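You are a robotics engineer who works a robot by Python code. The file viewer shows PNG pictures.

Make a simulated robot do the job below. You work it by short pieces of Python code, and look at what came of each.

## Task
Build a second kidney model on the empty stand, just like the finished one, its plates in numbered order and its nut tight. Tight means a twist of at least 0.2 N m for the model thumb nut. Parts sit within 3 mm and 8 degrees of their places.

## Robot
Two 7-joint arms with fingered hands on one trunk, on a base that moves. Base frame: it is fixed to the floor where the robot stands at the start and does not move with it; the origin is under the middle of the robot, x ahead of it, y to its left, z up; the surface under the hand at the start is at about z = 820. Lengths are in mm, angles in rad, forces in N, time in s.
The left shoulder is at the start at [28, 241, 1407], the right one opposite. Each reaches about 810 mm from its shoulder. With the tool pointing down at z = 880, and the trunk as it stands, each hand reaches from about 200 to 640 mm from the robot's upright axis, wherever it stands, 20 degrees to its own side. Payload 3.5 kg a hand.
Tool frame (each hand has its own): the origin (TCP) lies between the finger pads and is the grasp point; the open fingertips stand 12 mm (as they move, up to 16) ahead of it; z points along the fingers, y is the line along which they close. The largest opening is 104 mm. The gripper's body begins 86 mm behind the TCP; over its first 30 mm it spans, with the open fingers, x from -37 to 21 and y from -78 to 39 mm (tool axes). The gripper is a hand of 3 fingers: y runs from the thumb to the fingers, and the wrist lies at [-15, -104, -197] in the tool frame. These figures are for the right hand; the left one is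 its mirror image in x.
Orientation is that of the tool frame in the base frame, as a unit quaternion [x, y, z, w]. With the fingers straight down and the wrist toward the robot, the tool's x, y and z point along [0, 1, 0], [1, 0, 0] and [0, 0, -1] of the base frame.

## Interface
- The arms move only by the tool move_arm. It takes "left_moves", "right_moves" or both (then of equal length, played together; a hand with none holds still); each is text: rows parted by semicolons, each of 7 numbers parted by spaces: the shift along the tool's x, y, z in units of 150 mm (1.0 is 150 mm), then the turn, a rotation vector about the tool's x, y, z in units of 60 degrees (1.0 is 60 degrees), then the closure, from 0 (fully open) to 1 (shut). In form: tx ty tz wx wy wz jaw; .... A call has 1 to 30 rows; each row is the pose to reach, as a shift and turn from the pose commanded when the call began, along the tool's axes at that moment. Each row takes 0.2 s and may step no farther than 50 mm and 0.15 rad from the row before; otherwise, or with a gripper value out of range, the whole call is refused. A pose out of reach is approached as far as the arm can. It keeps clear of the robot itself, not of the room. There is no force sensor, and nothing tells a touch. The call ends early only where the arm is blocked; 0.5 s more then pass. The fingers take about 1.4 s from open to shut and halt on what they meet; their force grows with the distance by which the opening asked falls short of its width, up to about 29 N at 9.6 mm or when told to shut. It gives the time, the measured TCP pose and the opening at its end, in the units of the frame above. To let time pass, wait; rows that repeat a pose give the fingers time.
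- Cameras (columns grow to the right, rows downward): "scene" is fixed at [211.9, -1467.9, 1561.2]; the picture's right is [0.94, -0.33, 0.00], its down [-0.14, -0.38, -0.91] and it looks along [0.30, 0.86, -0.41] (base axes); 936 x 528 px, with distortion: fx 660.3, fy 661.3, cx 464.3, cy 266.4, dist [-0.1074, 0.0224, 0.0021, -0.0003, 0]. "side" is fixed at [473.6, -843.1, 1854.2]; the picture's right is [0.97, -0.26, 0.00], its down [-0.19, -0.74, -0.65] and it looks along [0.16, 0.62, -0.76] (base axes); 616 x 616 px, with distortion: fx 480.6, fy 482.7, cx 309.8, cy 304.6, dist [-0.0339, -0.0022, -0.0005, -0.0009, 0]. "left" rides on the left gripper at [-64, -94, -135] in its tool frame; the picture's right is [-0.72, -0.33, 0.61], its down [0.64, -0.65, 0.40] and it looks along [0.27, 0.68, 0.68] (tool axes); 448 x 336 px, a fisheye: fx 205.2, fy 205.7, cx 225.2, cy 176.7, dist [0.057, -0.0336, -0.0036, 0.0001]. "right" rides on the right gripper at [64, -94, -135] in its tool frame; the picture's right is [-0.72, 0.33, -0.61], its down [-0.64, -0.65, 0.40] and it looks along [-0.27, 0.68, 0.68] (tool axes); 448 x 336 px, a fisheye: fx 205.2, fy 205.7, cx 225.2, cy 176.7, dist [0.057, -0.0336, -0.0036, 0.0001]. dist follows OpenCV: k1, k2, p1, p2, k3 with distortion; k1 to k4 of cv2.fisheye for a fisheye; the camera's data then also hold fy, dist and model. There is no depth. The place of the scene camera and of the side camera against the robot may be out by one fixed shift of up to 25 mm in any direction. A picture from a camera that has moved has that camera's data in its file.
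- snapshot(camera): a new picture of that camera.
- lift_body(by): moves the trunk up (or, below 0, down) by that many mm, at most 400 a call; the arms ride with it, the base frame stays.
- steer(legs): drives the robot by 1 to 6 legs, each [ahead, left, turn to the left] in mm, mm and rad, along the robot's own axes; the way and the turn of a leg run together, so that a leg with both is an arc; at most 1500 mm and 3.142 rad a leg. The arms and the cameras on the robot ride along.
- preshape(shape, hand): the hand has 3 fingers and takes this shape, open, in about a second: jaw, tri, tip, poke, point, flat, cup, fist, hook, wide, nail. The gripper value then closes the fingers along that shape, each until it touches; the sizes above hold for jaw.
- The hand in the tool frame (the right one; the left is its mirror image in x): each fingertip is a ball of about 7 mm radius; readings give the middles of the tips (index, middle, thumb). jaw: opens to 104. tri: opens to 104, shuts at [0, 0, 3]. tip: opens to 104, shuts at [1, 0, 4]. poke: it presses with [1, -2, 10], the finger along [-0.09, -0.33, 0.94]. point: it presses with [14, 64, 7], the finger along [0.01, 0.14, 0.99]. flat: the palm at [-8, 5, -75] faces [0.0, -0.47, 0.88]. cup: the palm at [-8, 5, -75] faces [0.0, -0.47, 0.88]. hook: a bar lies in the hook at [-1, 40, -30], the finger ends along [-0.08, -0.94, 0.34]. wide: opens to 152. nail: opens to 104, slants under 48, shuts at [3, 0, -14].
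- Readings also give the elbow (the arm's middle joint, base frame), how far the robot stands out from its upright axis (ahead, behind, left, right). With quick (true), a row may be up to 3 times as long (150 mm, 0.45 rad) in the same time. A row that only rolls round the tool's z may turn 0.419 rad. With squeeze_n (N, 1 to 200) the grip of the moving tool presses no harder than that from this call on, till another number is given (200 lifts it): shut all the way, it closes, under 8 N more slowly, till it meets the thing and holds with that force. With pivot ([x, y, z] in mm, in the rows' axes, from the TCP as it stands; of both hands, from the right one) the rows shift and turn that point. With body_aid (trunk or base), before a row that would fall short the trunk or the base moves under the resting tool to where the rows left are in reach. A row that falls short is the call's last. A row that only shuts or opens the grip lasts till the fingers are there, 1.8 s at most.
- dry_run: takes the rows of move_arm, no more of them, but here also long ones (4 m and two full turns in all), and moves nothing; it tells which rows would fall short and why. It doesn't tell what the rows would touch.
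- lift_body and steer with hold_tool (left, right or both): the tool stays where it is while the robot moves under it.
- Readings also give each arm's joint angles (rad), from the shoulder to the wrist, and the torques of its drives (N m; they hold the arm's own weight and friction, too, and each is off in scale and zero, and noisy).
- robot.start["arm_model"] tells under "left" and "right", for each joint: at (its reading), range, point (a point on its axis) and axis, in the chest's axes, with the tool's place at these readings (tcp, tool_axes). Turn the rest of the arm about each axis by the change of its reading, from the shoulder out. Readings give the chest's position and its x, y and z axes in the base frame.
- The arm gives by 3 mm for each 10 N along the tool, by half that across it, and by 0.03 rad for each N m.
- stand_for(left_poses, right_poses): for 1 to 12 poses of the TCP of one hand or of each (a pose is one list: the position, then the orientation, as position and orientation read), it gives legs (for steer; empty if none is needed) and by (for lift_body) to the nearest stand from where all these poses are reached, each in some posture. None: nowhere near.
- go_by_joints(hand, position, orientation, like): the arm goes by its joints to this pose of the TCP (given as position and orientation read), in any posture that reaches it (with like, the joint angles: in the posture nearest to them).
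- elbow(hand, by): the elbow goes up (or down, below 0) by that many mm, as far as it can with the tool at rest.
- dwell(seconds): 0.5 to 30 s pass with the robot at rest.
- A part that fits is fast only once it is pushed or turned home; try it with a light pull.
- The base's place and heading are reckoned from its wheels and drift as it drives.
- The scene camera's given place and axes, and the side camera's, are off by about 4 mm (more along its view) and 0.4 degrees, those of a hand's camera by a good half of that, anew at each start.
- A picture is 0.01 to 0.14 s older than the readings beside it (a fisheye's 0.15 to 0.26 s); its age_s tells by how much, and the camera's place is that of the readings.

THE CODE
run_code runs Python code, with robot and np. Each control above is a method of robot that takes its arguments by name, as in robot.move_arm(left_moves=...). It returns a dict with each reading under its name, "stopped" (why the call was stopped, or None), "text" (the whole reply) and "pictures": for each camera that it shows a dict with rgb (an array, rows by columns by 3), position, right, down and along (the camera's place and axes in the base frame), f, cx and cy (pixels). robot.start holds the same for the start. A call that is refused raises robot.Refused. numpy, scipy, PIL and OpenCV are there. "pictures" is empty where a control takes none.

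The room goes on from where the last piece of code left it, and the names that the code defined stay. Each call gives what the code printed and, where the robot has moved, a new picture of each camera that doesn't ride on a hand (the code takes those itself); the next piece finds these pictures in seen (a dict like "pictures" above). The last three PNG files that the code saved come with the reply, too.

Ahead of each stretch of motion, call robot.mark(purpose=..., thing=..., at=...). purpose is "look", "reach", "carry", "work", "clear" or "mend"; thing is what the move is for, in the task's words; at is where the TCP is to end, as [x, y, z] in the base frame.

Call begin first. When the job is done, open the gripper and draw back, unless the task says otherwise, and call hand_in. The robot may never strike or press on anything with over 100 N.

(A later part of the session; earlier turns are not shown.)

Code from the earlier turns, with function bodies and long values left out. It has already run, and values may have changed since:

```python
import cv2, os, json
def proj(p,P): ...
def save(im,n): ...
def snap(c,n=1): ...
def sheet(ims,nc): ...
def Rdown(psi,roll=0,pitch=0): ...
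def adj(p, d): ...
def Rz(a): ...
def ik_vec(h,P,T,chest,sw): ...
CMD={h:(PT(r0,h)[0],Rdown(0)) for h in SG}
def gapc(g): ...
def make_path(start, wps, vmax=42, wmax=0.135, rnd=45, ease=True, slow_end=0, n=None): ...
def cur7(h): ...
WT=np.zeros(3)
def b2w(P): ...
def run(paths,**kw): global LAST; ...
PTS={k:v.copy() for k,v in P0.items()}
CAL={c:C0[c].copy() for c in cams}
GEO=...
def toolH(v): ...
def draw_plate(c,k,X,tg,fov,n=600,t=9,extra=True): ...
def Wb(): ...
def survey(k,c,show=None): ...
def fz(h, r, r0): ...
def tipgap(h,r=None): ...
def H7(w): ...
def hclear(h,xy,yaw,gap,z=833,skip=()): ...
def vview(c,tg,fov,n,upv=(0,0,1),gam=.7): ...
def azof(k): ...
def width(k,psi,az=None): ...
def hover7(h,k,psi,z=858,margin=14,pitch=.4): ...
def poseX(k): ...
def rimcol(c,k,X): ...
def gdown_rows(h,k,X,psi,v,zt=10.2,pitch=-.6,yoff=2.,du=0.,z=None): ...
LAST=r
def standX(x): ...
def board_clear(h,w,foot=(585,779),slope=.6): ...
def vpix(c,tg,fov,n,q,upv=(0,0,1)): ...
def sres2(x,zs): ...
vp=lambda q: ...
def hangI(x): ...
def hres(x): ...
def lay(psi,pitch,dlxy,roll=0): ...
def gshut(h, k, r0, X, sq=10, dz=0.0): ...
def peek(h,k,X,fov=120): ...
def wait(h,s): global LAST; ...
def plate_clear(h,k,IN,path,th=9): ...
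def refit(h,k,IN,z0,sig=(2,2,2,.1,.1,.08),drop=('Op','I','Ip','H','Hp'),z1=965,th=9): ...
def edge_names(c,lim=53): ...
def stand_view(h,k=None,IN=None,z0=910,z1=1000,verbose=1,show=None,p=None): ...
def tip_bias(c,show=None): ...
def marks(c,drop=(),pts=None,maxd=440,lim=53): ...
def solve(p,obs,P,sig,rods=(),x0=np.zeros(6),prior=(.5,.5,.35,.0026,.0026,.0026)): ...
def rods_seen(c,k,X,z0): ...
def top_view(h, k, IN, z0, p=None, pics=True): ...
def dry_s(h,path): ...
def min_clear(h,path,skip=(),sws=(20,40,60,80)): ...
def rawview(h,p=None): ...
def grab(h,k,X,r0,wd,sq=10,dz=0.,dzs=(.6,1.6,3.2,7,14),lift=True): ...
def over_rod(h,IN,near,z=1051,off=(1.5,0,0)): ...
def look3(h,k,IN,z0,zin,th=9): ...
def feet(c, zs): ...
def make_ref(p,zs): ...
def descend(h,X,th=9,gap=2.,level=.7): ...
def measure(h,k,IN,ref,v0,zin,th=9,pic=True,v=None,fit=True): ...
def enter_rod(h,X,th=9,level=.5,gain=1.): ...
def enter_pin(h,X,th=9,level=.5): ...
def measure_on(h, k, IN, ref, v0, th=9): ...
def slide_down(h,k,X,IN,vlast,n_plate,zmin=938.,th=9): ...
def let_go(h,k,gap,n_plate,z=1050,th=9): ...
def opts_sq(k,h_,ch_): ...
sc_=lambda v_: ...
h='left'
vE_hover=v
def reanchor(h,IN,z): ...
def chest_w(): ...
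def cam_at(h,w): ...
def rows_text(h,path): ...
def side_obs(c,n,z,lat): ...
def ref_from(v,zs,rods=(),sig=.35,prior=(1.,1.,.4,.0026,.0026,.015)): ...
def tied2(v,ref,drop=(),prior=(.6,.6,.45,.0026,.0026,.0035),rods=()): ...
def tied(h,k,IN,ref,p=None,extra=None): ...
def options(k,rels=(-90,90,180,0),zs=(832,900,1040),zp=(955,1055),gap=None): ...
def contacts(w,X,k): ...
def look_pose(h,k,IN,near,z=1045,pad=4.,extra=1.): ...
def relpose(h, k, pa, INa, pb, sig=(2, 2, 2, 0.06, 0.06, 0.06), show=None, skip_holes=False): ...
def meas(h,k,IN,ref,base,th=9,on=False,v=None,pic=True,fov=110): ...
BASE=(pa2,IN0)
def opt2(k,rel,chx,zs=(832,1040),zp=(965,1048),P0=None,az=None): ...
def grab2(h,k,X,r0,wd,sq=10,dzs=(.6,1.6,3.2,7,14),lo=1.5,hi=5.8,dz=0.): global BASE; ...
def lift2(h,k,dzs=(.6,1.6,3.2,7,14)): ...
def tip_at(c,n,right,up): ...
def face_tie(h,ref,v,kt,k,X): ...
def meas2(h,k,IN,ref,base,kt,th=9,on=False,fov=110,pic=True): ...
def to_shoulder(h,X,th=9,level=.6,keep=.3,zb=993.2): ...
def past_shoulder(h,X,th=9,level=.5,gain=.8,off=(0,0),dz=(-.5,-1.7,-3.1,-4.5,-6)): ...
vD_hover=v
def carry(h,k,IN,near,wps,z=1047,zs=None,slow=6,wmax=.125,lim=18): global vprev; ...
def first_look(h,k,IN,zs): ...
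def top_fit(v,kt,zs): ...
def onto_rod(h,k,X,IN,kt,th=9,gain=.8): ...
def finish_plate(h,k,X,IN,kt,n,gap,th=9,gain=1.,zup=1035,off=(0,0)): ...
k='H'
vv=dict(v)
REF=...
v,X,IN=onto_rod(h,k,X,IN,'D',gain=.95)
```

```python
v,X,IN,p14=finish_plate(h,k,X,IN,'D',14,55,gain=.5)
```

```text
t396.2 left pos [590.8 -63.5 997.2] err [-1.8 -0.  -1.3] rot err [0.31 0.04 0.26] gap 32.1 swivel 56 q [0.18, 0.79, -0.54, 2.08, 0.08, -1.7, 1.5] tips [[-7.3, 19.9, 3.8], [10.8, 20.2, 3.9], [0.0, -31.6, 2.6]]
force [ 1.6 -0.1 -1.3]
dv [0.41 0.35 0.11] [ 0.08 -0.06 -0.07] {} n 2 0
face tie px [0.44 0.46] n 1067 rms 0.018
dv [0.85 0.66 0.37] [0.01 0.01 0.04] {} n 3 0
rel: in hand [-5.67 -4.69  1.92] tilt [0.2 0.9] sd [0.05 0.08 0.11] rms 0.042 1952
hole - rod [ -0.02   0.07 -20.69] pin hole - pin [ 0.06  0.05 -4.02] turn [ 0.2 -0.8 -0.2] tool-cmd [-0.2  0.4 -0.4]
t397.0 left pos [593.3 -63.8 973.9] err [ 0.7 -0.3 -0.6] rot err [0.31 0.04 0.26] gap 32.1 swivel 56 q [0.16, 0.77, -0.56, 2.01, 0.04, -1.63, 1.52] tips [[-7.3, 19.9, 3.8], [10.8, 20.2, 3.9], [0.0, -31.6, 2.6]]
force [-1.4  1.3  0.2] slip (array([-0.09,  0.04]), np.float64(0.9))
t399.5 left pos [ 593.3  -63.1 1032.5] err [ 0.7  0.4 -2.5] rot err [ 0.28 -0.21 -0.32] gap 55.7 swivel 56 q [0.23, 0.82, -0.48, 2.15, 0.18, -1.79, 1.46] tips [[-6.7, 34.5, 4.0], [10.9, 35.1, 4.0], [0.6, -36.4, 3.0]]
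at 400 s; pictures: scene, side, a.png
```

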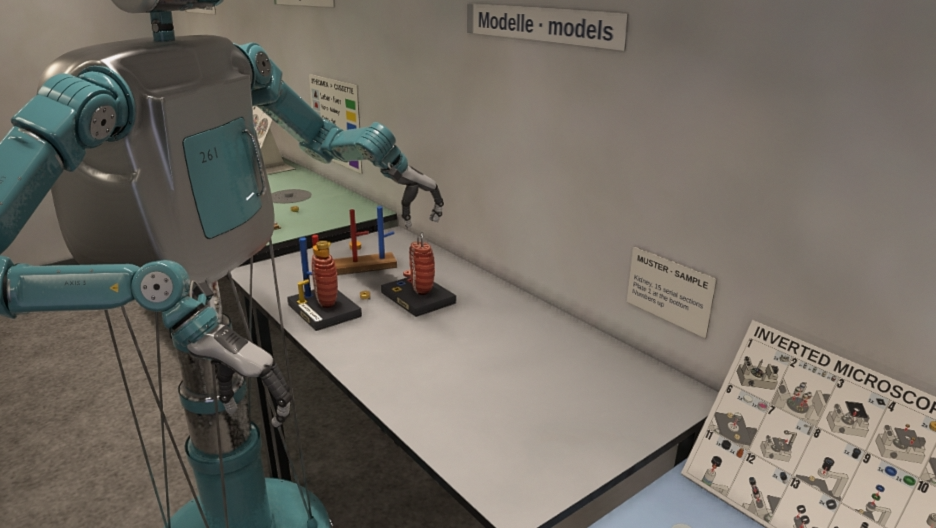

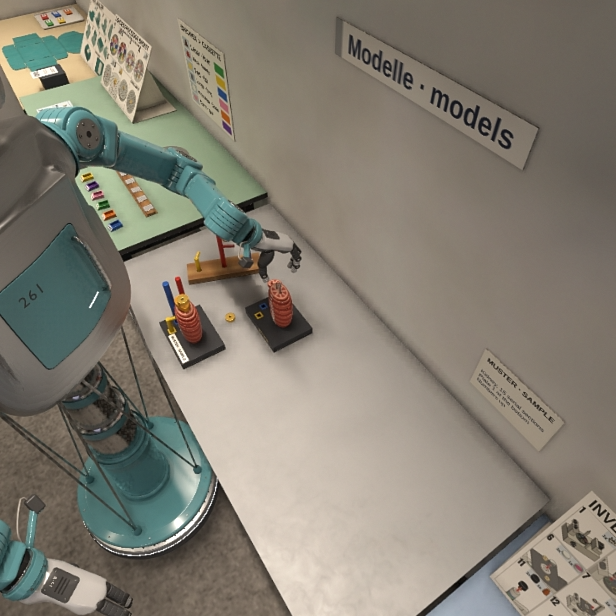

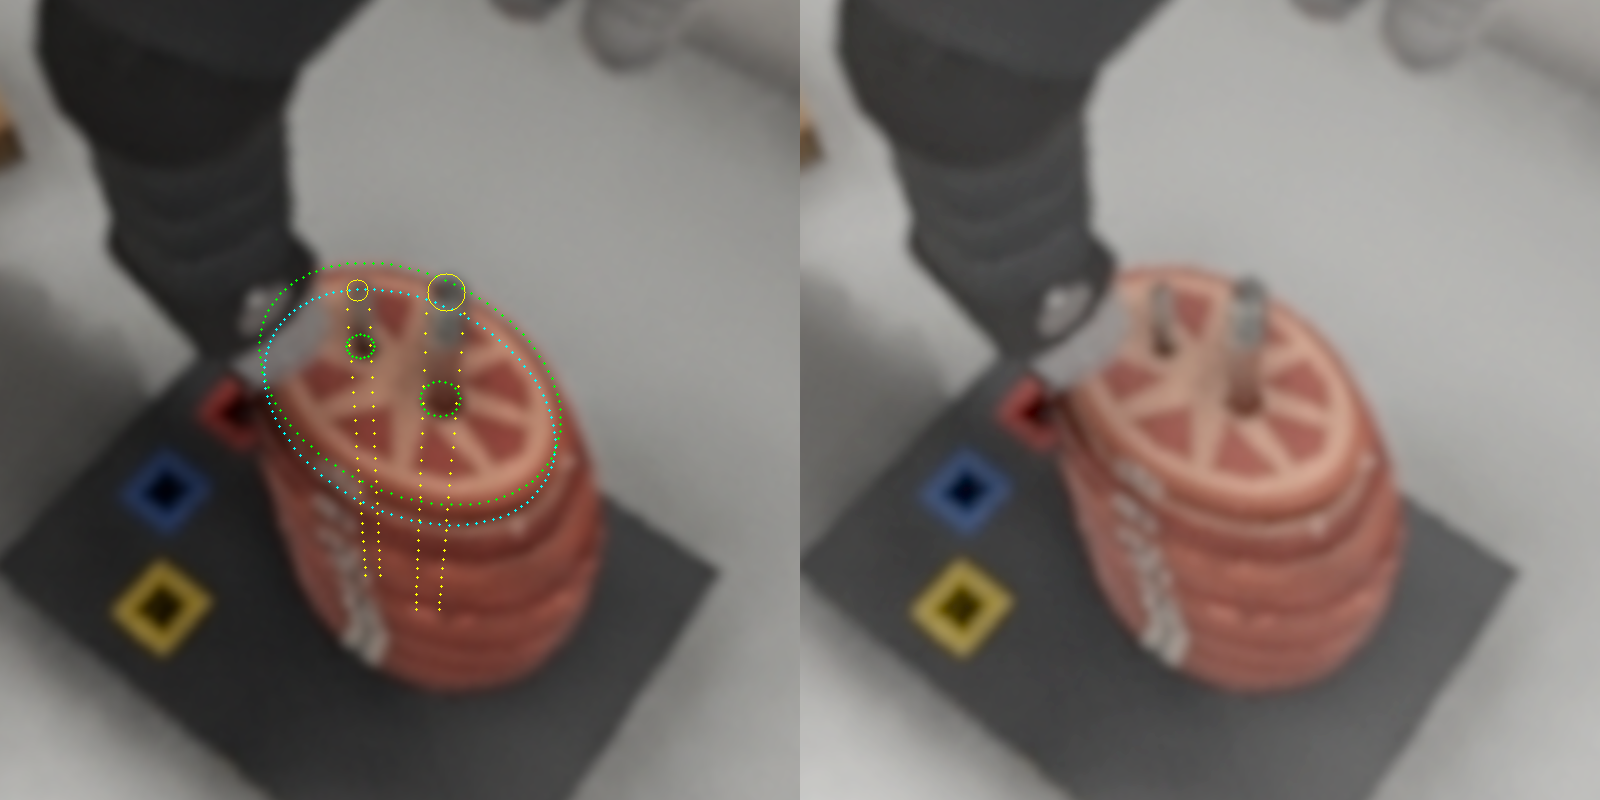

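```python
k='G';psi=azof(k)+90-1;HL=hover7(h,k,psi,z=856,margin=14,pitch=-.6);w0=cur7(h);print(HL)
path=make_path(w0,[[598,60,1035,62,0,-.3,HL[6]],[HL[0],HL[1]+3,960,*HL[3:]],HL],slow_end=4,wmax=.142);print(len(path),d:=dry_s(h,path));m=min_clear(h,path)
o=ik_vec(h,b2w(path[:,:3]),np.array([Rz(WT[2])@Rdown(*w[3:6]) for w in path]),chest_w(),np.radians([40,60,80]));print(o['mar'].round(2).T)
print([('%d%s'%hclear(h,b2w(w[:3])[:2],w[3],104*(1-w[6]),w[2]))[:7] for w in path])
```

```text
[600.919  94.17  856.     73.221   0.     -0.6     0.577]
13 every row is in reach
hand 18 stand at row 12; arm 53 at row 12; torso 176
[[ 0.16  0.12  0.06  0.   -0.05 -0.09 -0.07  0.02  0.13  0.23  0.3   0.35  0.37]
 [ 0.2   0.15  0.09  0.04 -0.01 -0.05 -0.03  0.05  0.14  0.24  0.31  0.35  0.37]
 [ 0.3   0.26  0.2   0.16  0.11  0.08  0.1   0.16  0.24  0.32  0.38  0.42  0.43]]
['28rod', '29rod', '37rod', '47pin', '59pin', '75pin', '86stack', '66blue', '53blue', '48blue2', '30stand', '20stand', '18stand']
at 400 s; pictures: scene, side
```

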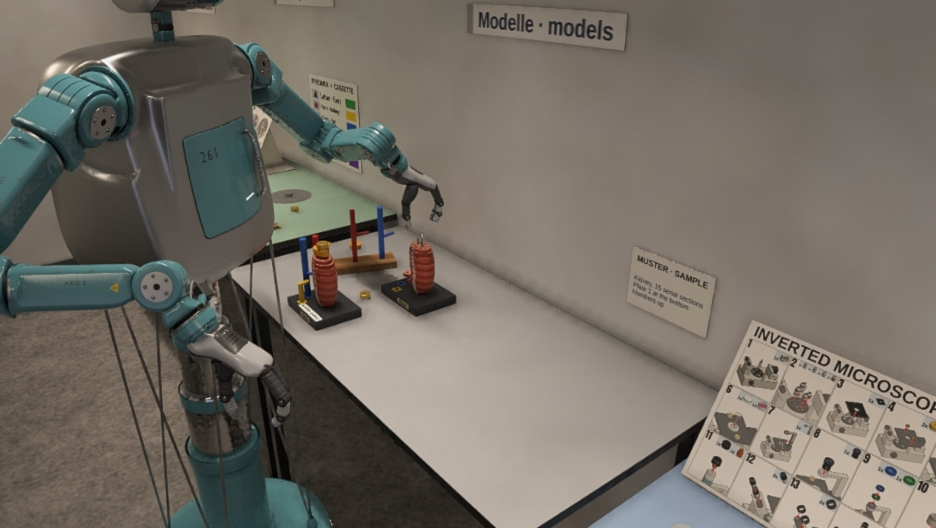

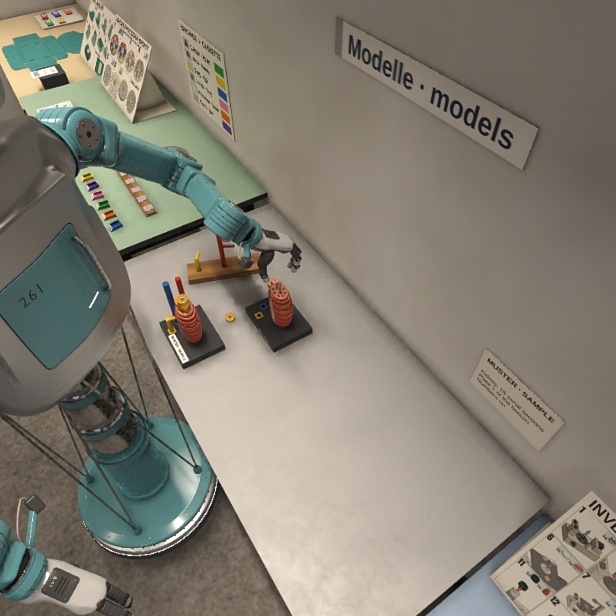

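```python
path=make_path(w0,[[596,10,1030,38,0,-.3,HL[6]],[HL[0],HL[1]+3,950,70,0,-.6,HL[6]],HL],slow_end=4,wmax=.142);print(len(path),d:=dry_s(h,path));m=min_clear(h,path)
o=ik_vec(h,b2w(path[:,:3]),np.array([Rz(WT[2])@Rdown(*w[3:6]) for w in path]),chest_w(),np.radians([60]));print(o['mar'].round(2).T)
if m>15 and d.startswith('every'):
    robot.mark(purpose='reach',thing='plate 15',at=[float(x) for x in (*HL[:2],831.5)])
    r=run({h:path});v=rawview(h);print(toolH(v)[:3,3]-b2w(CMD[h][0]))
    save(sheet([draw_plate(v['c'],k,poseX(k),PTS[k],110,700,extra=False),vview(v['c'],PTS[k],110,700)],2),'a.png');save(cv2.resize(v['p']['rgb'],None,fx=2,fy=2,interpolation=cv2.INTER_CUBIC),'b.png')
    save(np.hstack([vview(adj(snap(nm,5),CAL[nm]),np.r_[590,0,960],330,800) for nm in('scene','side')]),'c.png')
```

```text
12 every row is in reach
hand 18 stand at row 11; arm 53 at row 11; torso 176
[[0.2  0.17 0.13 0.1  0.1  0.11 0.12 0.18 0.25 0.31 0.35 0.37]]
t402.3 left pos [600.2  95.1 854.8] err [-0.7  0.9 -1.2] rot err [-0.09  0.33 -0.35] gap 44.1 swivel 52 q [0.05, 0.61, -0.28, 1.45, 0.03, -1.64, 2.06] tips [[-6.6, 29.7, 3.6], [10.9, 29.8, 4.3], [0.9, -29.5, 3.6]]
[-0.111  0.467 -0.729]
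at 402 s; pictures: scene, side, a.png, b.png, c.png
```

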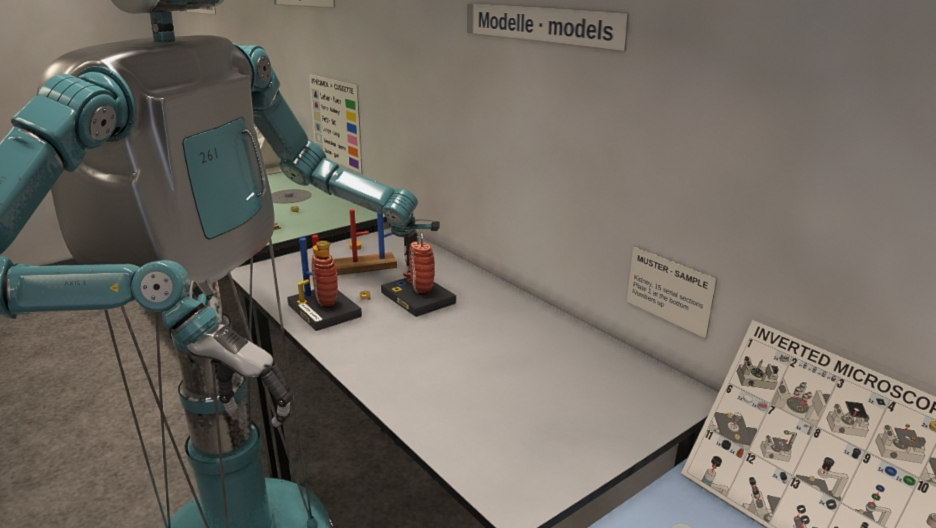

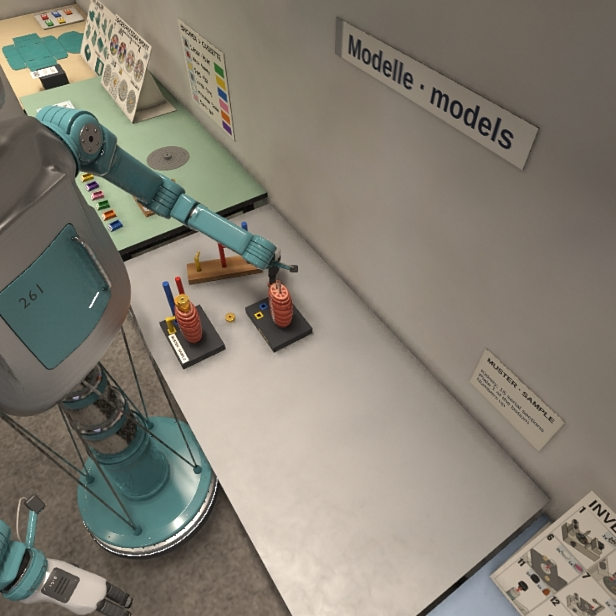

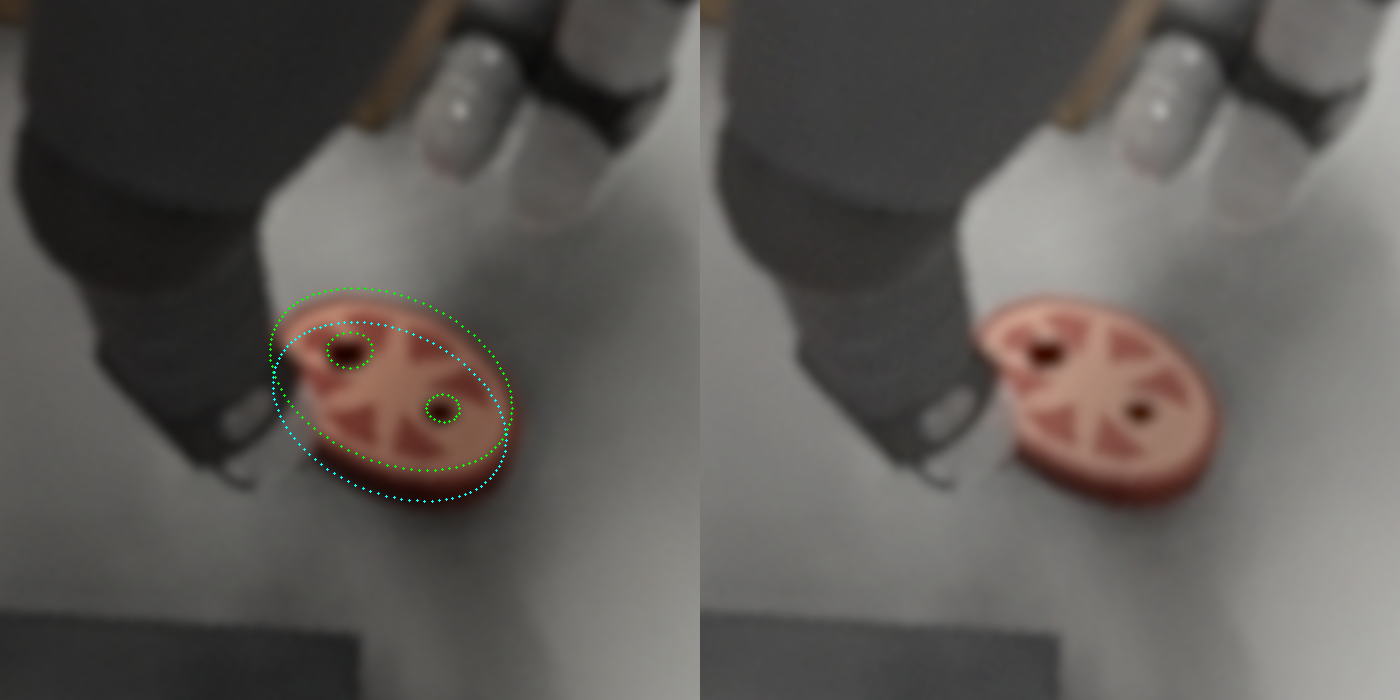

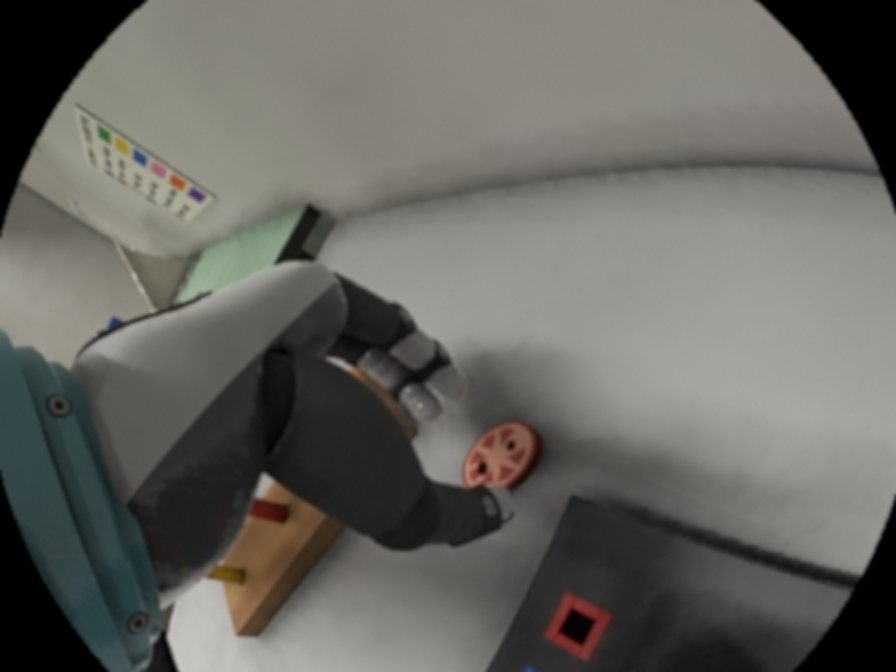

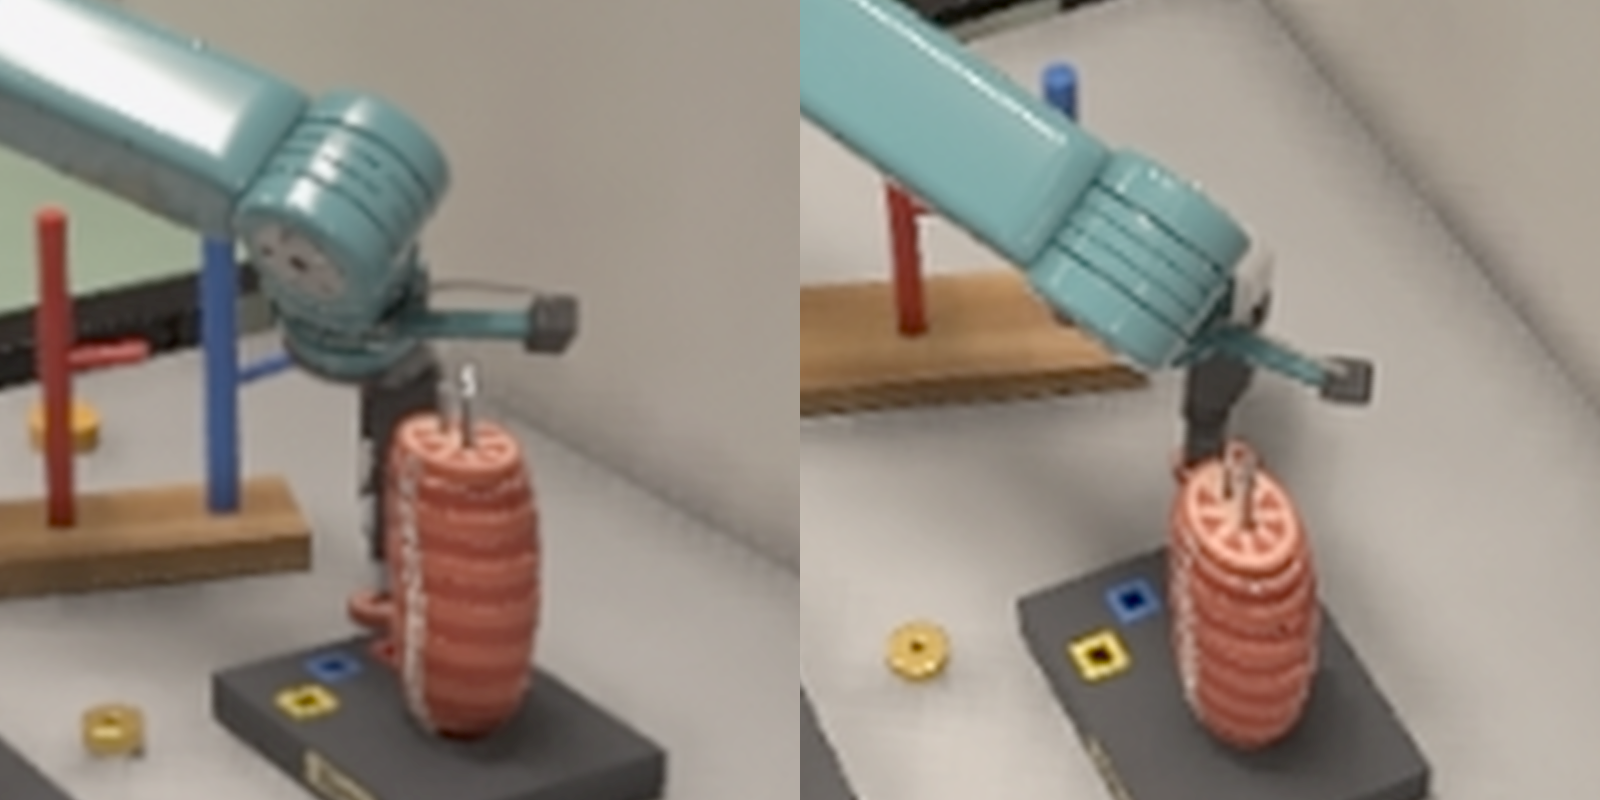

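```python
g0=GEO[k];sh=[];X=survey(k,v['c'],sh);print(rimcol(v['c'],k,X));Cg=(X@[GEO[k][2],0,-4,1])[:3]
save(sheet(sh+[vview(vE_hover['c'],Cg,70,500),vview(vD_hover['c'],Cg,70,500)],4),'b.png')
psi=np.degrees(np.arctan2(X[1,0],X[0,0]))+90;print(psi,width(k,psi))
rows=gdown_rows(h,k,X,psi,v,zt=9.9,du=-.4);rows[:,6]=gapc(width(k,psi)+11);print(rows.round(2));m=min_clear(h,rows);print(d:=dry_s(h,rows));ct_=contacts(rows[-1],X,k);print(ct_);wd=(ct_[0][0]+ct_[1][0])/2-ct_[2][0]-14
```

```text
G spacing 17.88 az -15.9 [601.29  86.21 829.65] size [41.6 30.1  8.8  0. ] err 0.20 n 51
(array([31., 13.,  9.], dtype=float32), np.float32(0.4), np.float32(0.3), 4.8)
74.1386395923994 30.127979187582767
[[602.09  94.52 849.02  72.61   0.    -0.6    0.6 ]
 [602.09  94.52 841.06  72.61   0.    -0.6    0.6 ]
 [602.09  94.52 834.56  72.61   0.    -0.6    0.6 ]
 [602.09  94.52 832.06  72.61   0.    -0.6    0.6 ]
 [602.09  94.52 831.06  72.61   0.    -0.6    0.6 ]]
hand 10 pin at row 4; arm 47 at row 4; torso 219
every row is in reach
[(np.float64(19.8), np.float64(-11.0)), (np.float64(18.8), np.float64(17.0)), (np.float64(-23.7), np.float64(-2.0))]
at 402 s; pictures: scene, side, b.png
```

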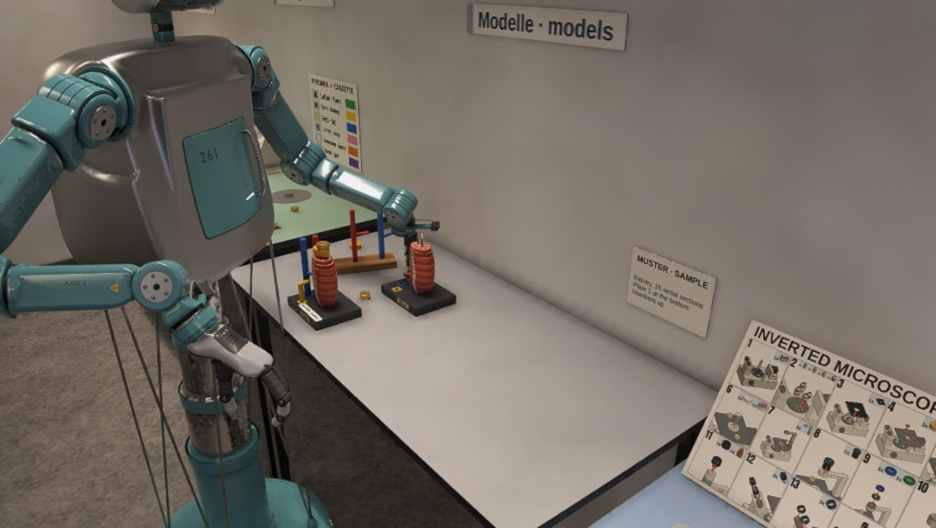

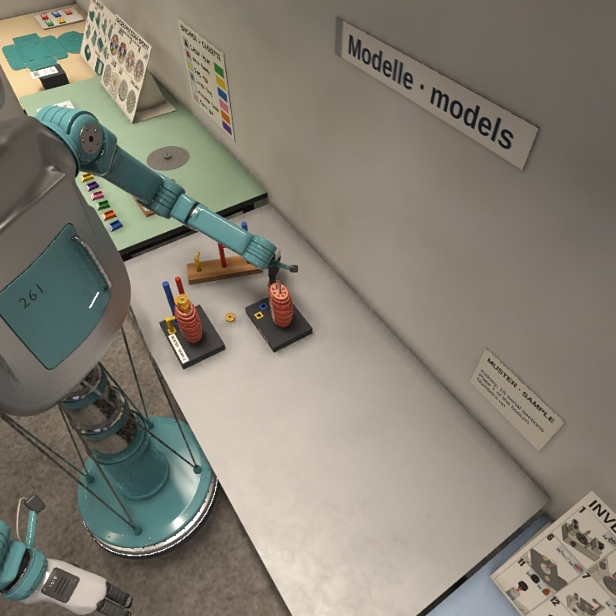

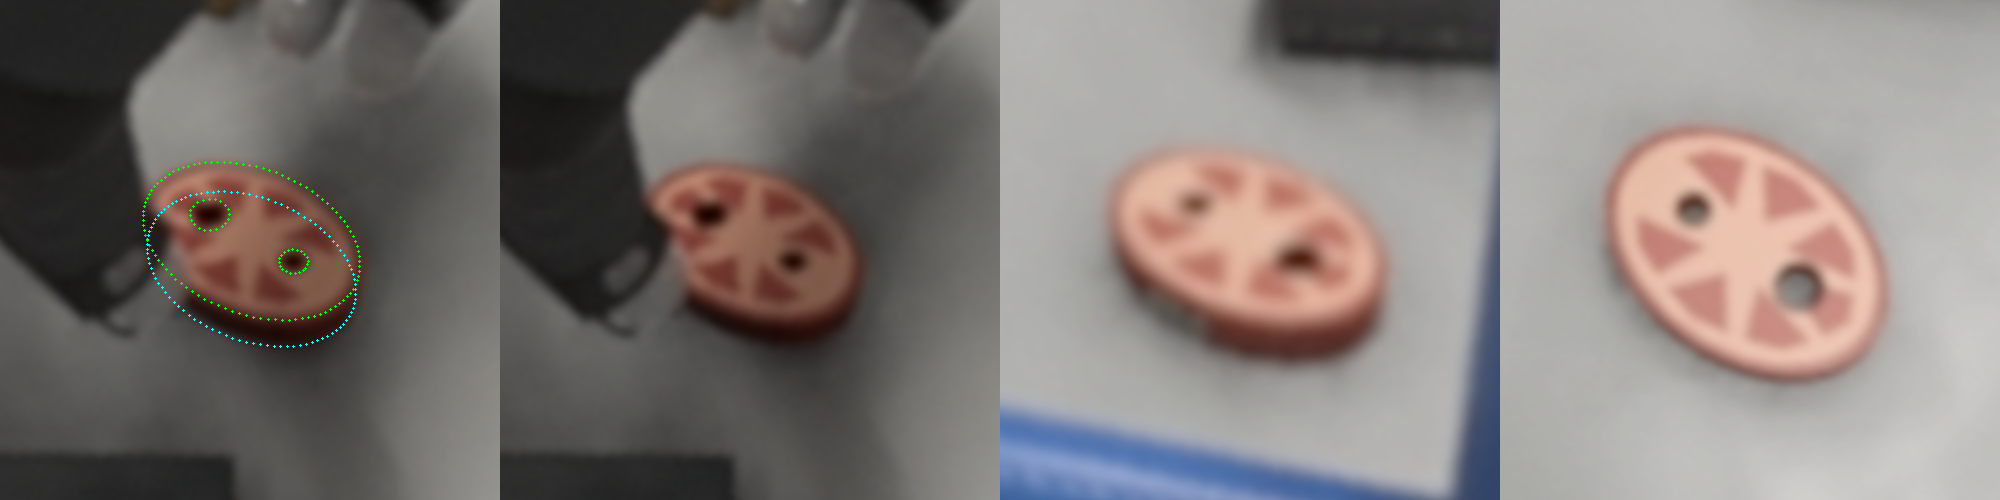

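```python
rows[:,2]-=.15
r0=LAST;r=run({h:rows});print('force',fz(h,r,r0),wd);p=peek(h,k,X,100)
save(np.hstack([vview(adj(snap(nm,5),CAL[nm]),np.r_[590,-20,980],220,700) for nm in('scene','side')]),'c.png')
```

```text
t403.5 left pos [602.7  94.9 831.9] err [0.6 0.4 1. ] rot err [-0.23  0.13  0.03] gap 41.6 swivel 51 q [0.08, 0.57, -0.3, 1.34, 0.0, -1.56, 2.06] tips [[-5.9, 27.5, 3.9], [10.9, 28.0, 4.2], [0.0, -28.1, 2.9]]
force [-0.8 -0.5  5.5] 29.0
at 404 s; pictures: scene, side, a.png, c.png
```

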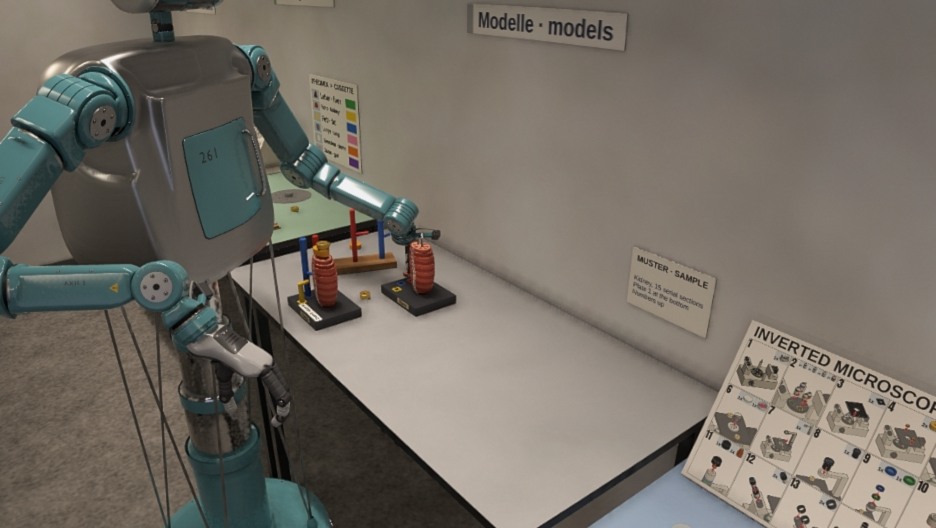

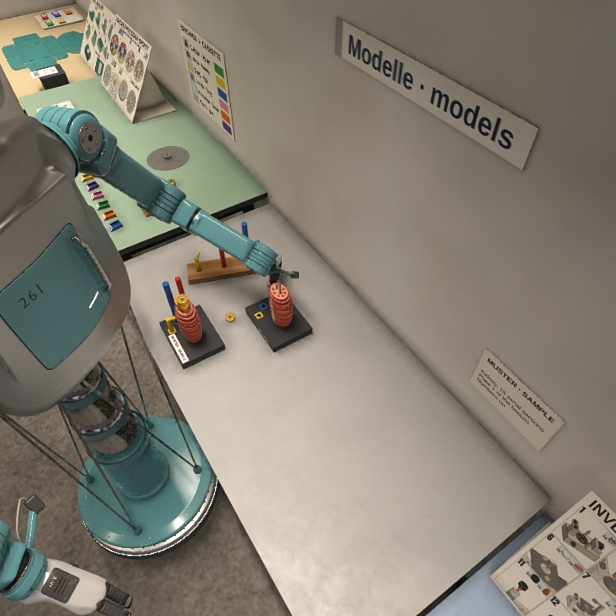

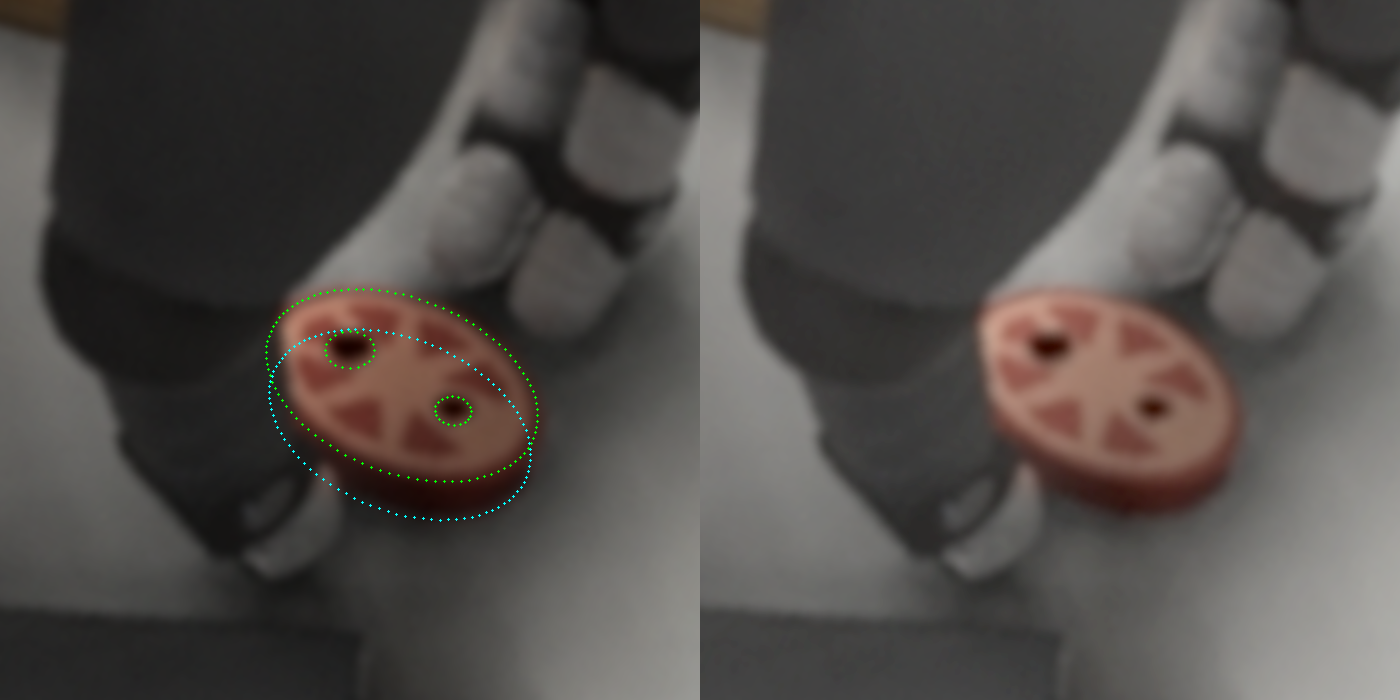

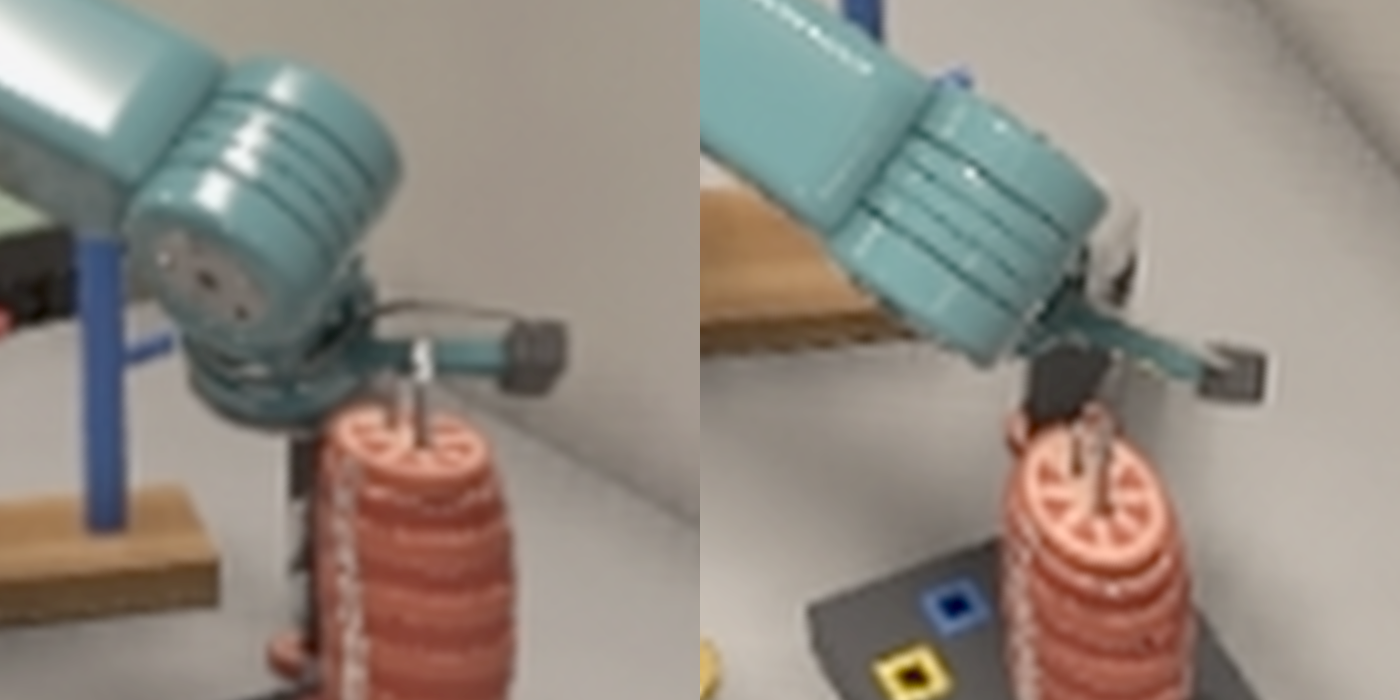

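```python
IN,ok=grab2(h,k,X,r0,wd)
```

```text
t404.2 left pos [603.2  92.9 832.2] err [ 1.1 -1.6  1.3] rot err [-0.17 -0.23 -0.1 ] gap 29.5 swivel 51 q [0.08, 0.57, -0.3, 1.34, -0.0, -1.56, 2.06] tips [[-6.4, 19.9, 4.0], [11.2, 20.4, 3.6], [0.4, -25.3, 3.4]]
t 405.3 opening 23.9 tip gap 24.1 [[-5.2, 16.0, 3.8], [10.2, 15.6, 3.0], [-0.2, -22.3, 3.4]]
force [ 0.1 -1.9  5.5] sink 4.9
shift [-1.67 -1.69  0.05] +- [0.14 0.24 0.29] turn [0.   0.   0.52] +- [0.   0.   0.44] rms [(528, 0.34)]
in hand [12.07 -2.99  1.92] yaw -87.5 tilt [-0.   0.6] | tips from rim [4.5, 4.0, 4.9] above top [-1.7 -0.9 -1.7] holes px [[222.48, 231.57], [237.81, 218.76]]
t406.8 left pos [601.8  94.3 844.9] err [-0.3 -0.2 -0. ] rot err [ 0.09 -0.04  0.14] gap 23.1 swivel 51 q [0.07, 0.59, -0.29, 1.4, 0.0, -1.61, 2.06] tips [[-5.7, 15.7, 3.1], [10.2, 15.6, 3.0], [-0.2, -22.3, 3.4]]
rel: in hand [11.95 -3.09  2.43] tilt [1.2 1.2] sd [0.11 0.16 0.25] rms 0.009 786
tips moved [-0.3  0.   0. ] OK
at 407 s; pictures: scene, side, a.png
```

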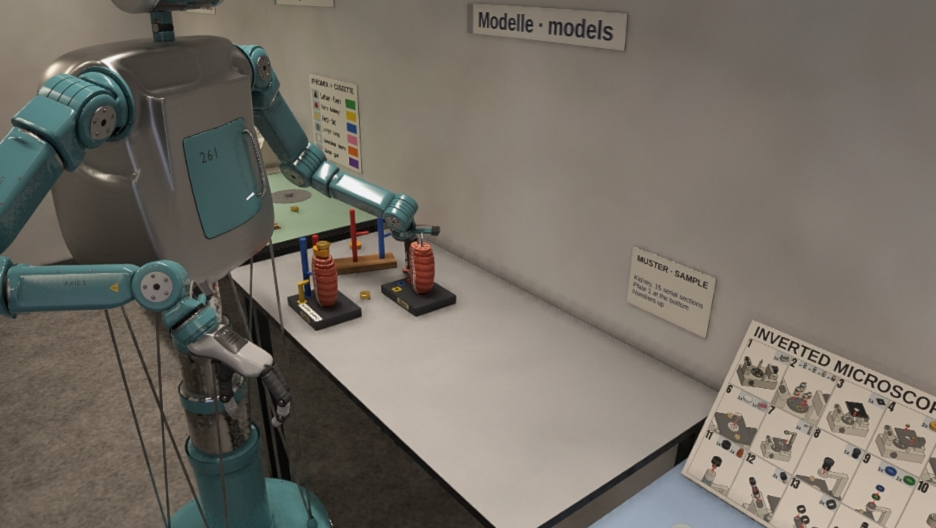

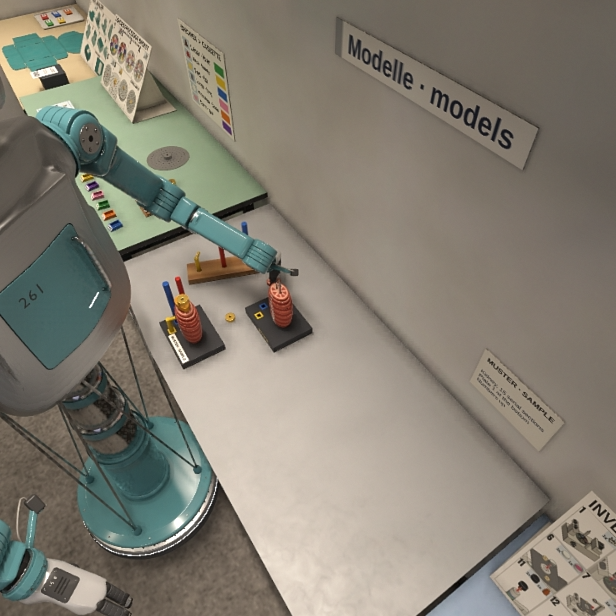

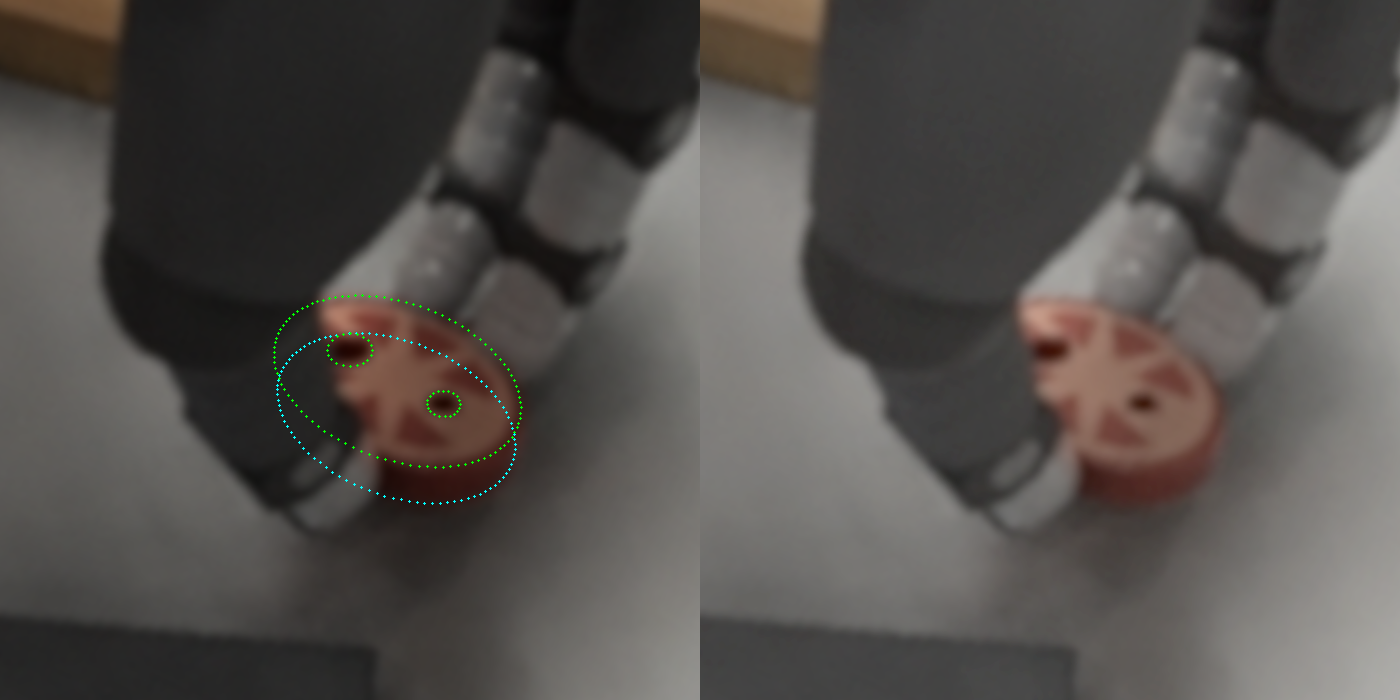

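```python
vprev=rawview(h);tg=look_pose(h,k,IN,-163,z=1044);print(tg.round(1));w0=cur7(h)
mid=np.array([598,88,985,38,0,-.6,1])
pa_=make_path(w0,[[w0[0],w0[1]+3,900,w0[3]-6,0,-.6,1],mid],vmax=36,wmax=.142);pb_=make_path(mid,[[592,40,1040,-45,0,-.6,1],tg],vmax=36,wmax=.145,slow_end=4);path=np.vstack([pa_,pb_])
print(len(pa_),len(pb_),d:=robot.dry_run(left_moves=rows_text(h,np.vstack([path[1::2],path[-1:]])))['text'].split('\n')[0]);m=min_clear(h,path);print(plate_clear(h,k,IN,path))
o=ik_vec(h,b2w(path[:,:3]),np.array([Rz(WT[2])@Rdown(*w[3:6]) for w in path]),chest_w(),np.radians([40,60,80]));print(o['mar'].round(2).T)
```

```text
offset 4.0
[ 581.3  -62.5 1046.2 -164.3    1.2   -1.2    1. ]
7 28 every row is in reach
hand 24 stack2 at row 0; arm 54 at row 0; torso 214
['26tab', '43sta', '69sta', '82blu', '83blu', '84blu', '84blu', '85blu', '88blu', '91blu', '95blu', '95sta', '92sta', '91sta', '90sta', '88pin', '87pin', '84pin', '80pin', '75pin', '70pin', '65pin', '60pin', '55pin', '51pin', '46rod', '40rod', '34rod', '30rod', '27rod', '26rod', '26rod', '26rod', '27rod', '27rod']
[[ 0.38  0.33  0.31  0.32  0.34  0.36  0.36  0.39  0.39  0.36  0.34  0.33  0.33  0.34  0.35  0.37  0.4   0.43  0.47  0.52  0.54  0.5   0.44  0.39  0.33  0.27
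   0.21  0.15  0.09  0.03 -0.03 -0.08 -0.11 -0.13 -0.14]
 [ 0.38  0.33  0.3   0.32  0.34  0.36  0.37  0.4   0.39  0.36  0.34  0.33  0.33  0.34  0.35  0.37  0.4   0.43  0.47  0.52  0.57  0.62  0.68  0.67  0.6   0.54
   0.47  0.4   0.34  0.27  0.2   0.15  0.11  0.09  0.08]
 [ 0.44  0.39  0.37  0.37  0.4   0.42  0.43  0.42  0.39  0.36  0.34  0.33  0.33  0.34  0.35  0.37  0.4   0.43  0.47  0.52  0.57  0.62  0.68  0.73  0.79  0.8
   0.73  0.65  0.58  0.51  0.44  0.38  0.34  0.31  0.31]]
at 407 s; pictures: scene, side
```

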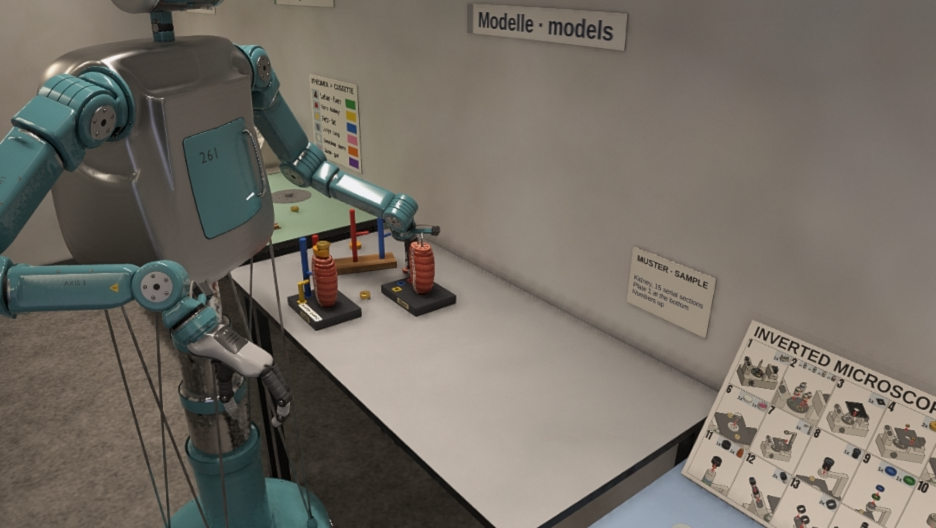

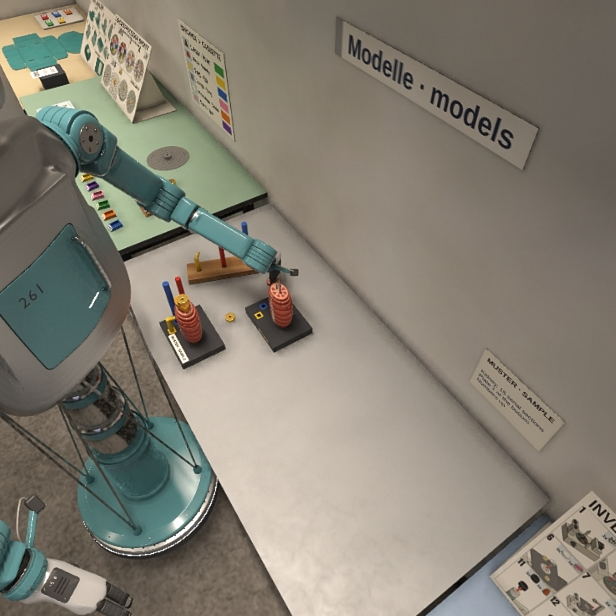

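```python
def thumb_px(c,w,gapy):
    T=Wb()@H7(w);P=np.array([[0,-gapy,3,1],[0,-gapy-1,-15,1],[0,-gapy-3,-35,1.]])@T.T;q=proj(c,P[:,:3]);rr=np.array([8,10,13])*c['f']/np.linalg.norm(P[:,:3]-c['position'],axis=1)
    return [round(float((np.linalg.norm(q-proj(c,PTS[n]),axis=1)-rr).min()),1) for n in('rt','pt')]
for ex in(1,5,9,13):
    tg=look_pose(h,k,IN,-163,z=1044,extra=ex);print(ex,thumb_px(cam_at(h,tg),tg,22.3))
    if thumb_px(cam_at(h,tg),tg,22.3)[0]>7: break
pb_=make_path(mid,[[592,40,1040,-45,0,-.6,1],tg],vmax=36,wmax=.145,slow_end=5)
r=run({h:pa_});print(tipgap(h));d=dry_s(h,pb_);print(len(pb_),d)
if d.startswith('every') and tipgap(h)>21 and len(pb_)<=30: r=run({h:pb_});v,X,IN=first_look(h,k,IN,970.5)
```

```text
offset 4
1 [-0.6, 22.2]
offset 8
5 [2.5, 25.1]
offset 12
9 [5.7, 28.2]
offset 16
13 [9.1, 31.5]
t408.7 left pos [597.8  87.2 983. ] err [-0.2 -0.8 -2. ] rot err [ 0.1   0.12 -0.31] gap 22.7 swivel 74 q [-0.25, 1.01, -0.14, 2.07, 0.23, -1.6, 1.75] tips [[-5.7, 15.7, 3.1], [10.2, 15.6, 3.0], [-0.2, -22.3, 3.4]]
24.0
28 every row is in reach
t415.5 left pos [ 574.4  -73.1 1045.9] err [-0.4 -0.6 -0.3] rot err [-0.04  0.05 -0.34] gap 22.2 swivel 67 q [0.78, 0.87, -0.76, 1.37, 1.7, -1.83, -1.93] tips [[-5.7, 15.7, 3.1], [11.1, 15.0, 2.5], [-0.2, -22.3, 3.4]]
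23.6
rel: in hand [11.71 -3.29  2.24] tilt [-1.  -0.2] sd [0.15 0.21 0.31] rms 0.010 760
rt [-0.47 -0.8 ] misfit 0.28 
pt [ 0.05 -2.39] misfit 0.30 
dv [-0.07  0.11  0.01] [0.04 0.03 0.03] {} n 4 0
dict_keys(['nut', 'ys', 'bs', 'rs'])
at 416 s; pictures: scene, side, a.png
```

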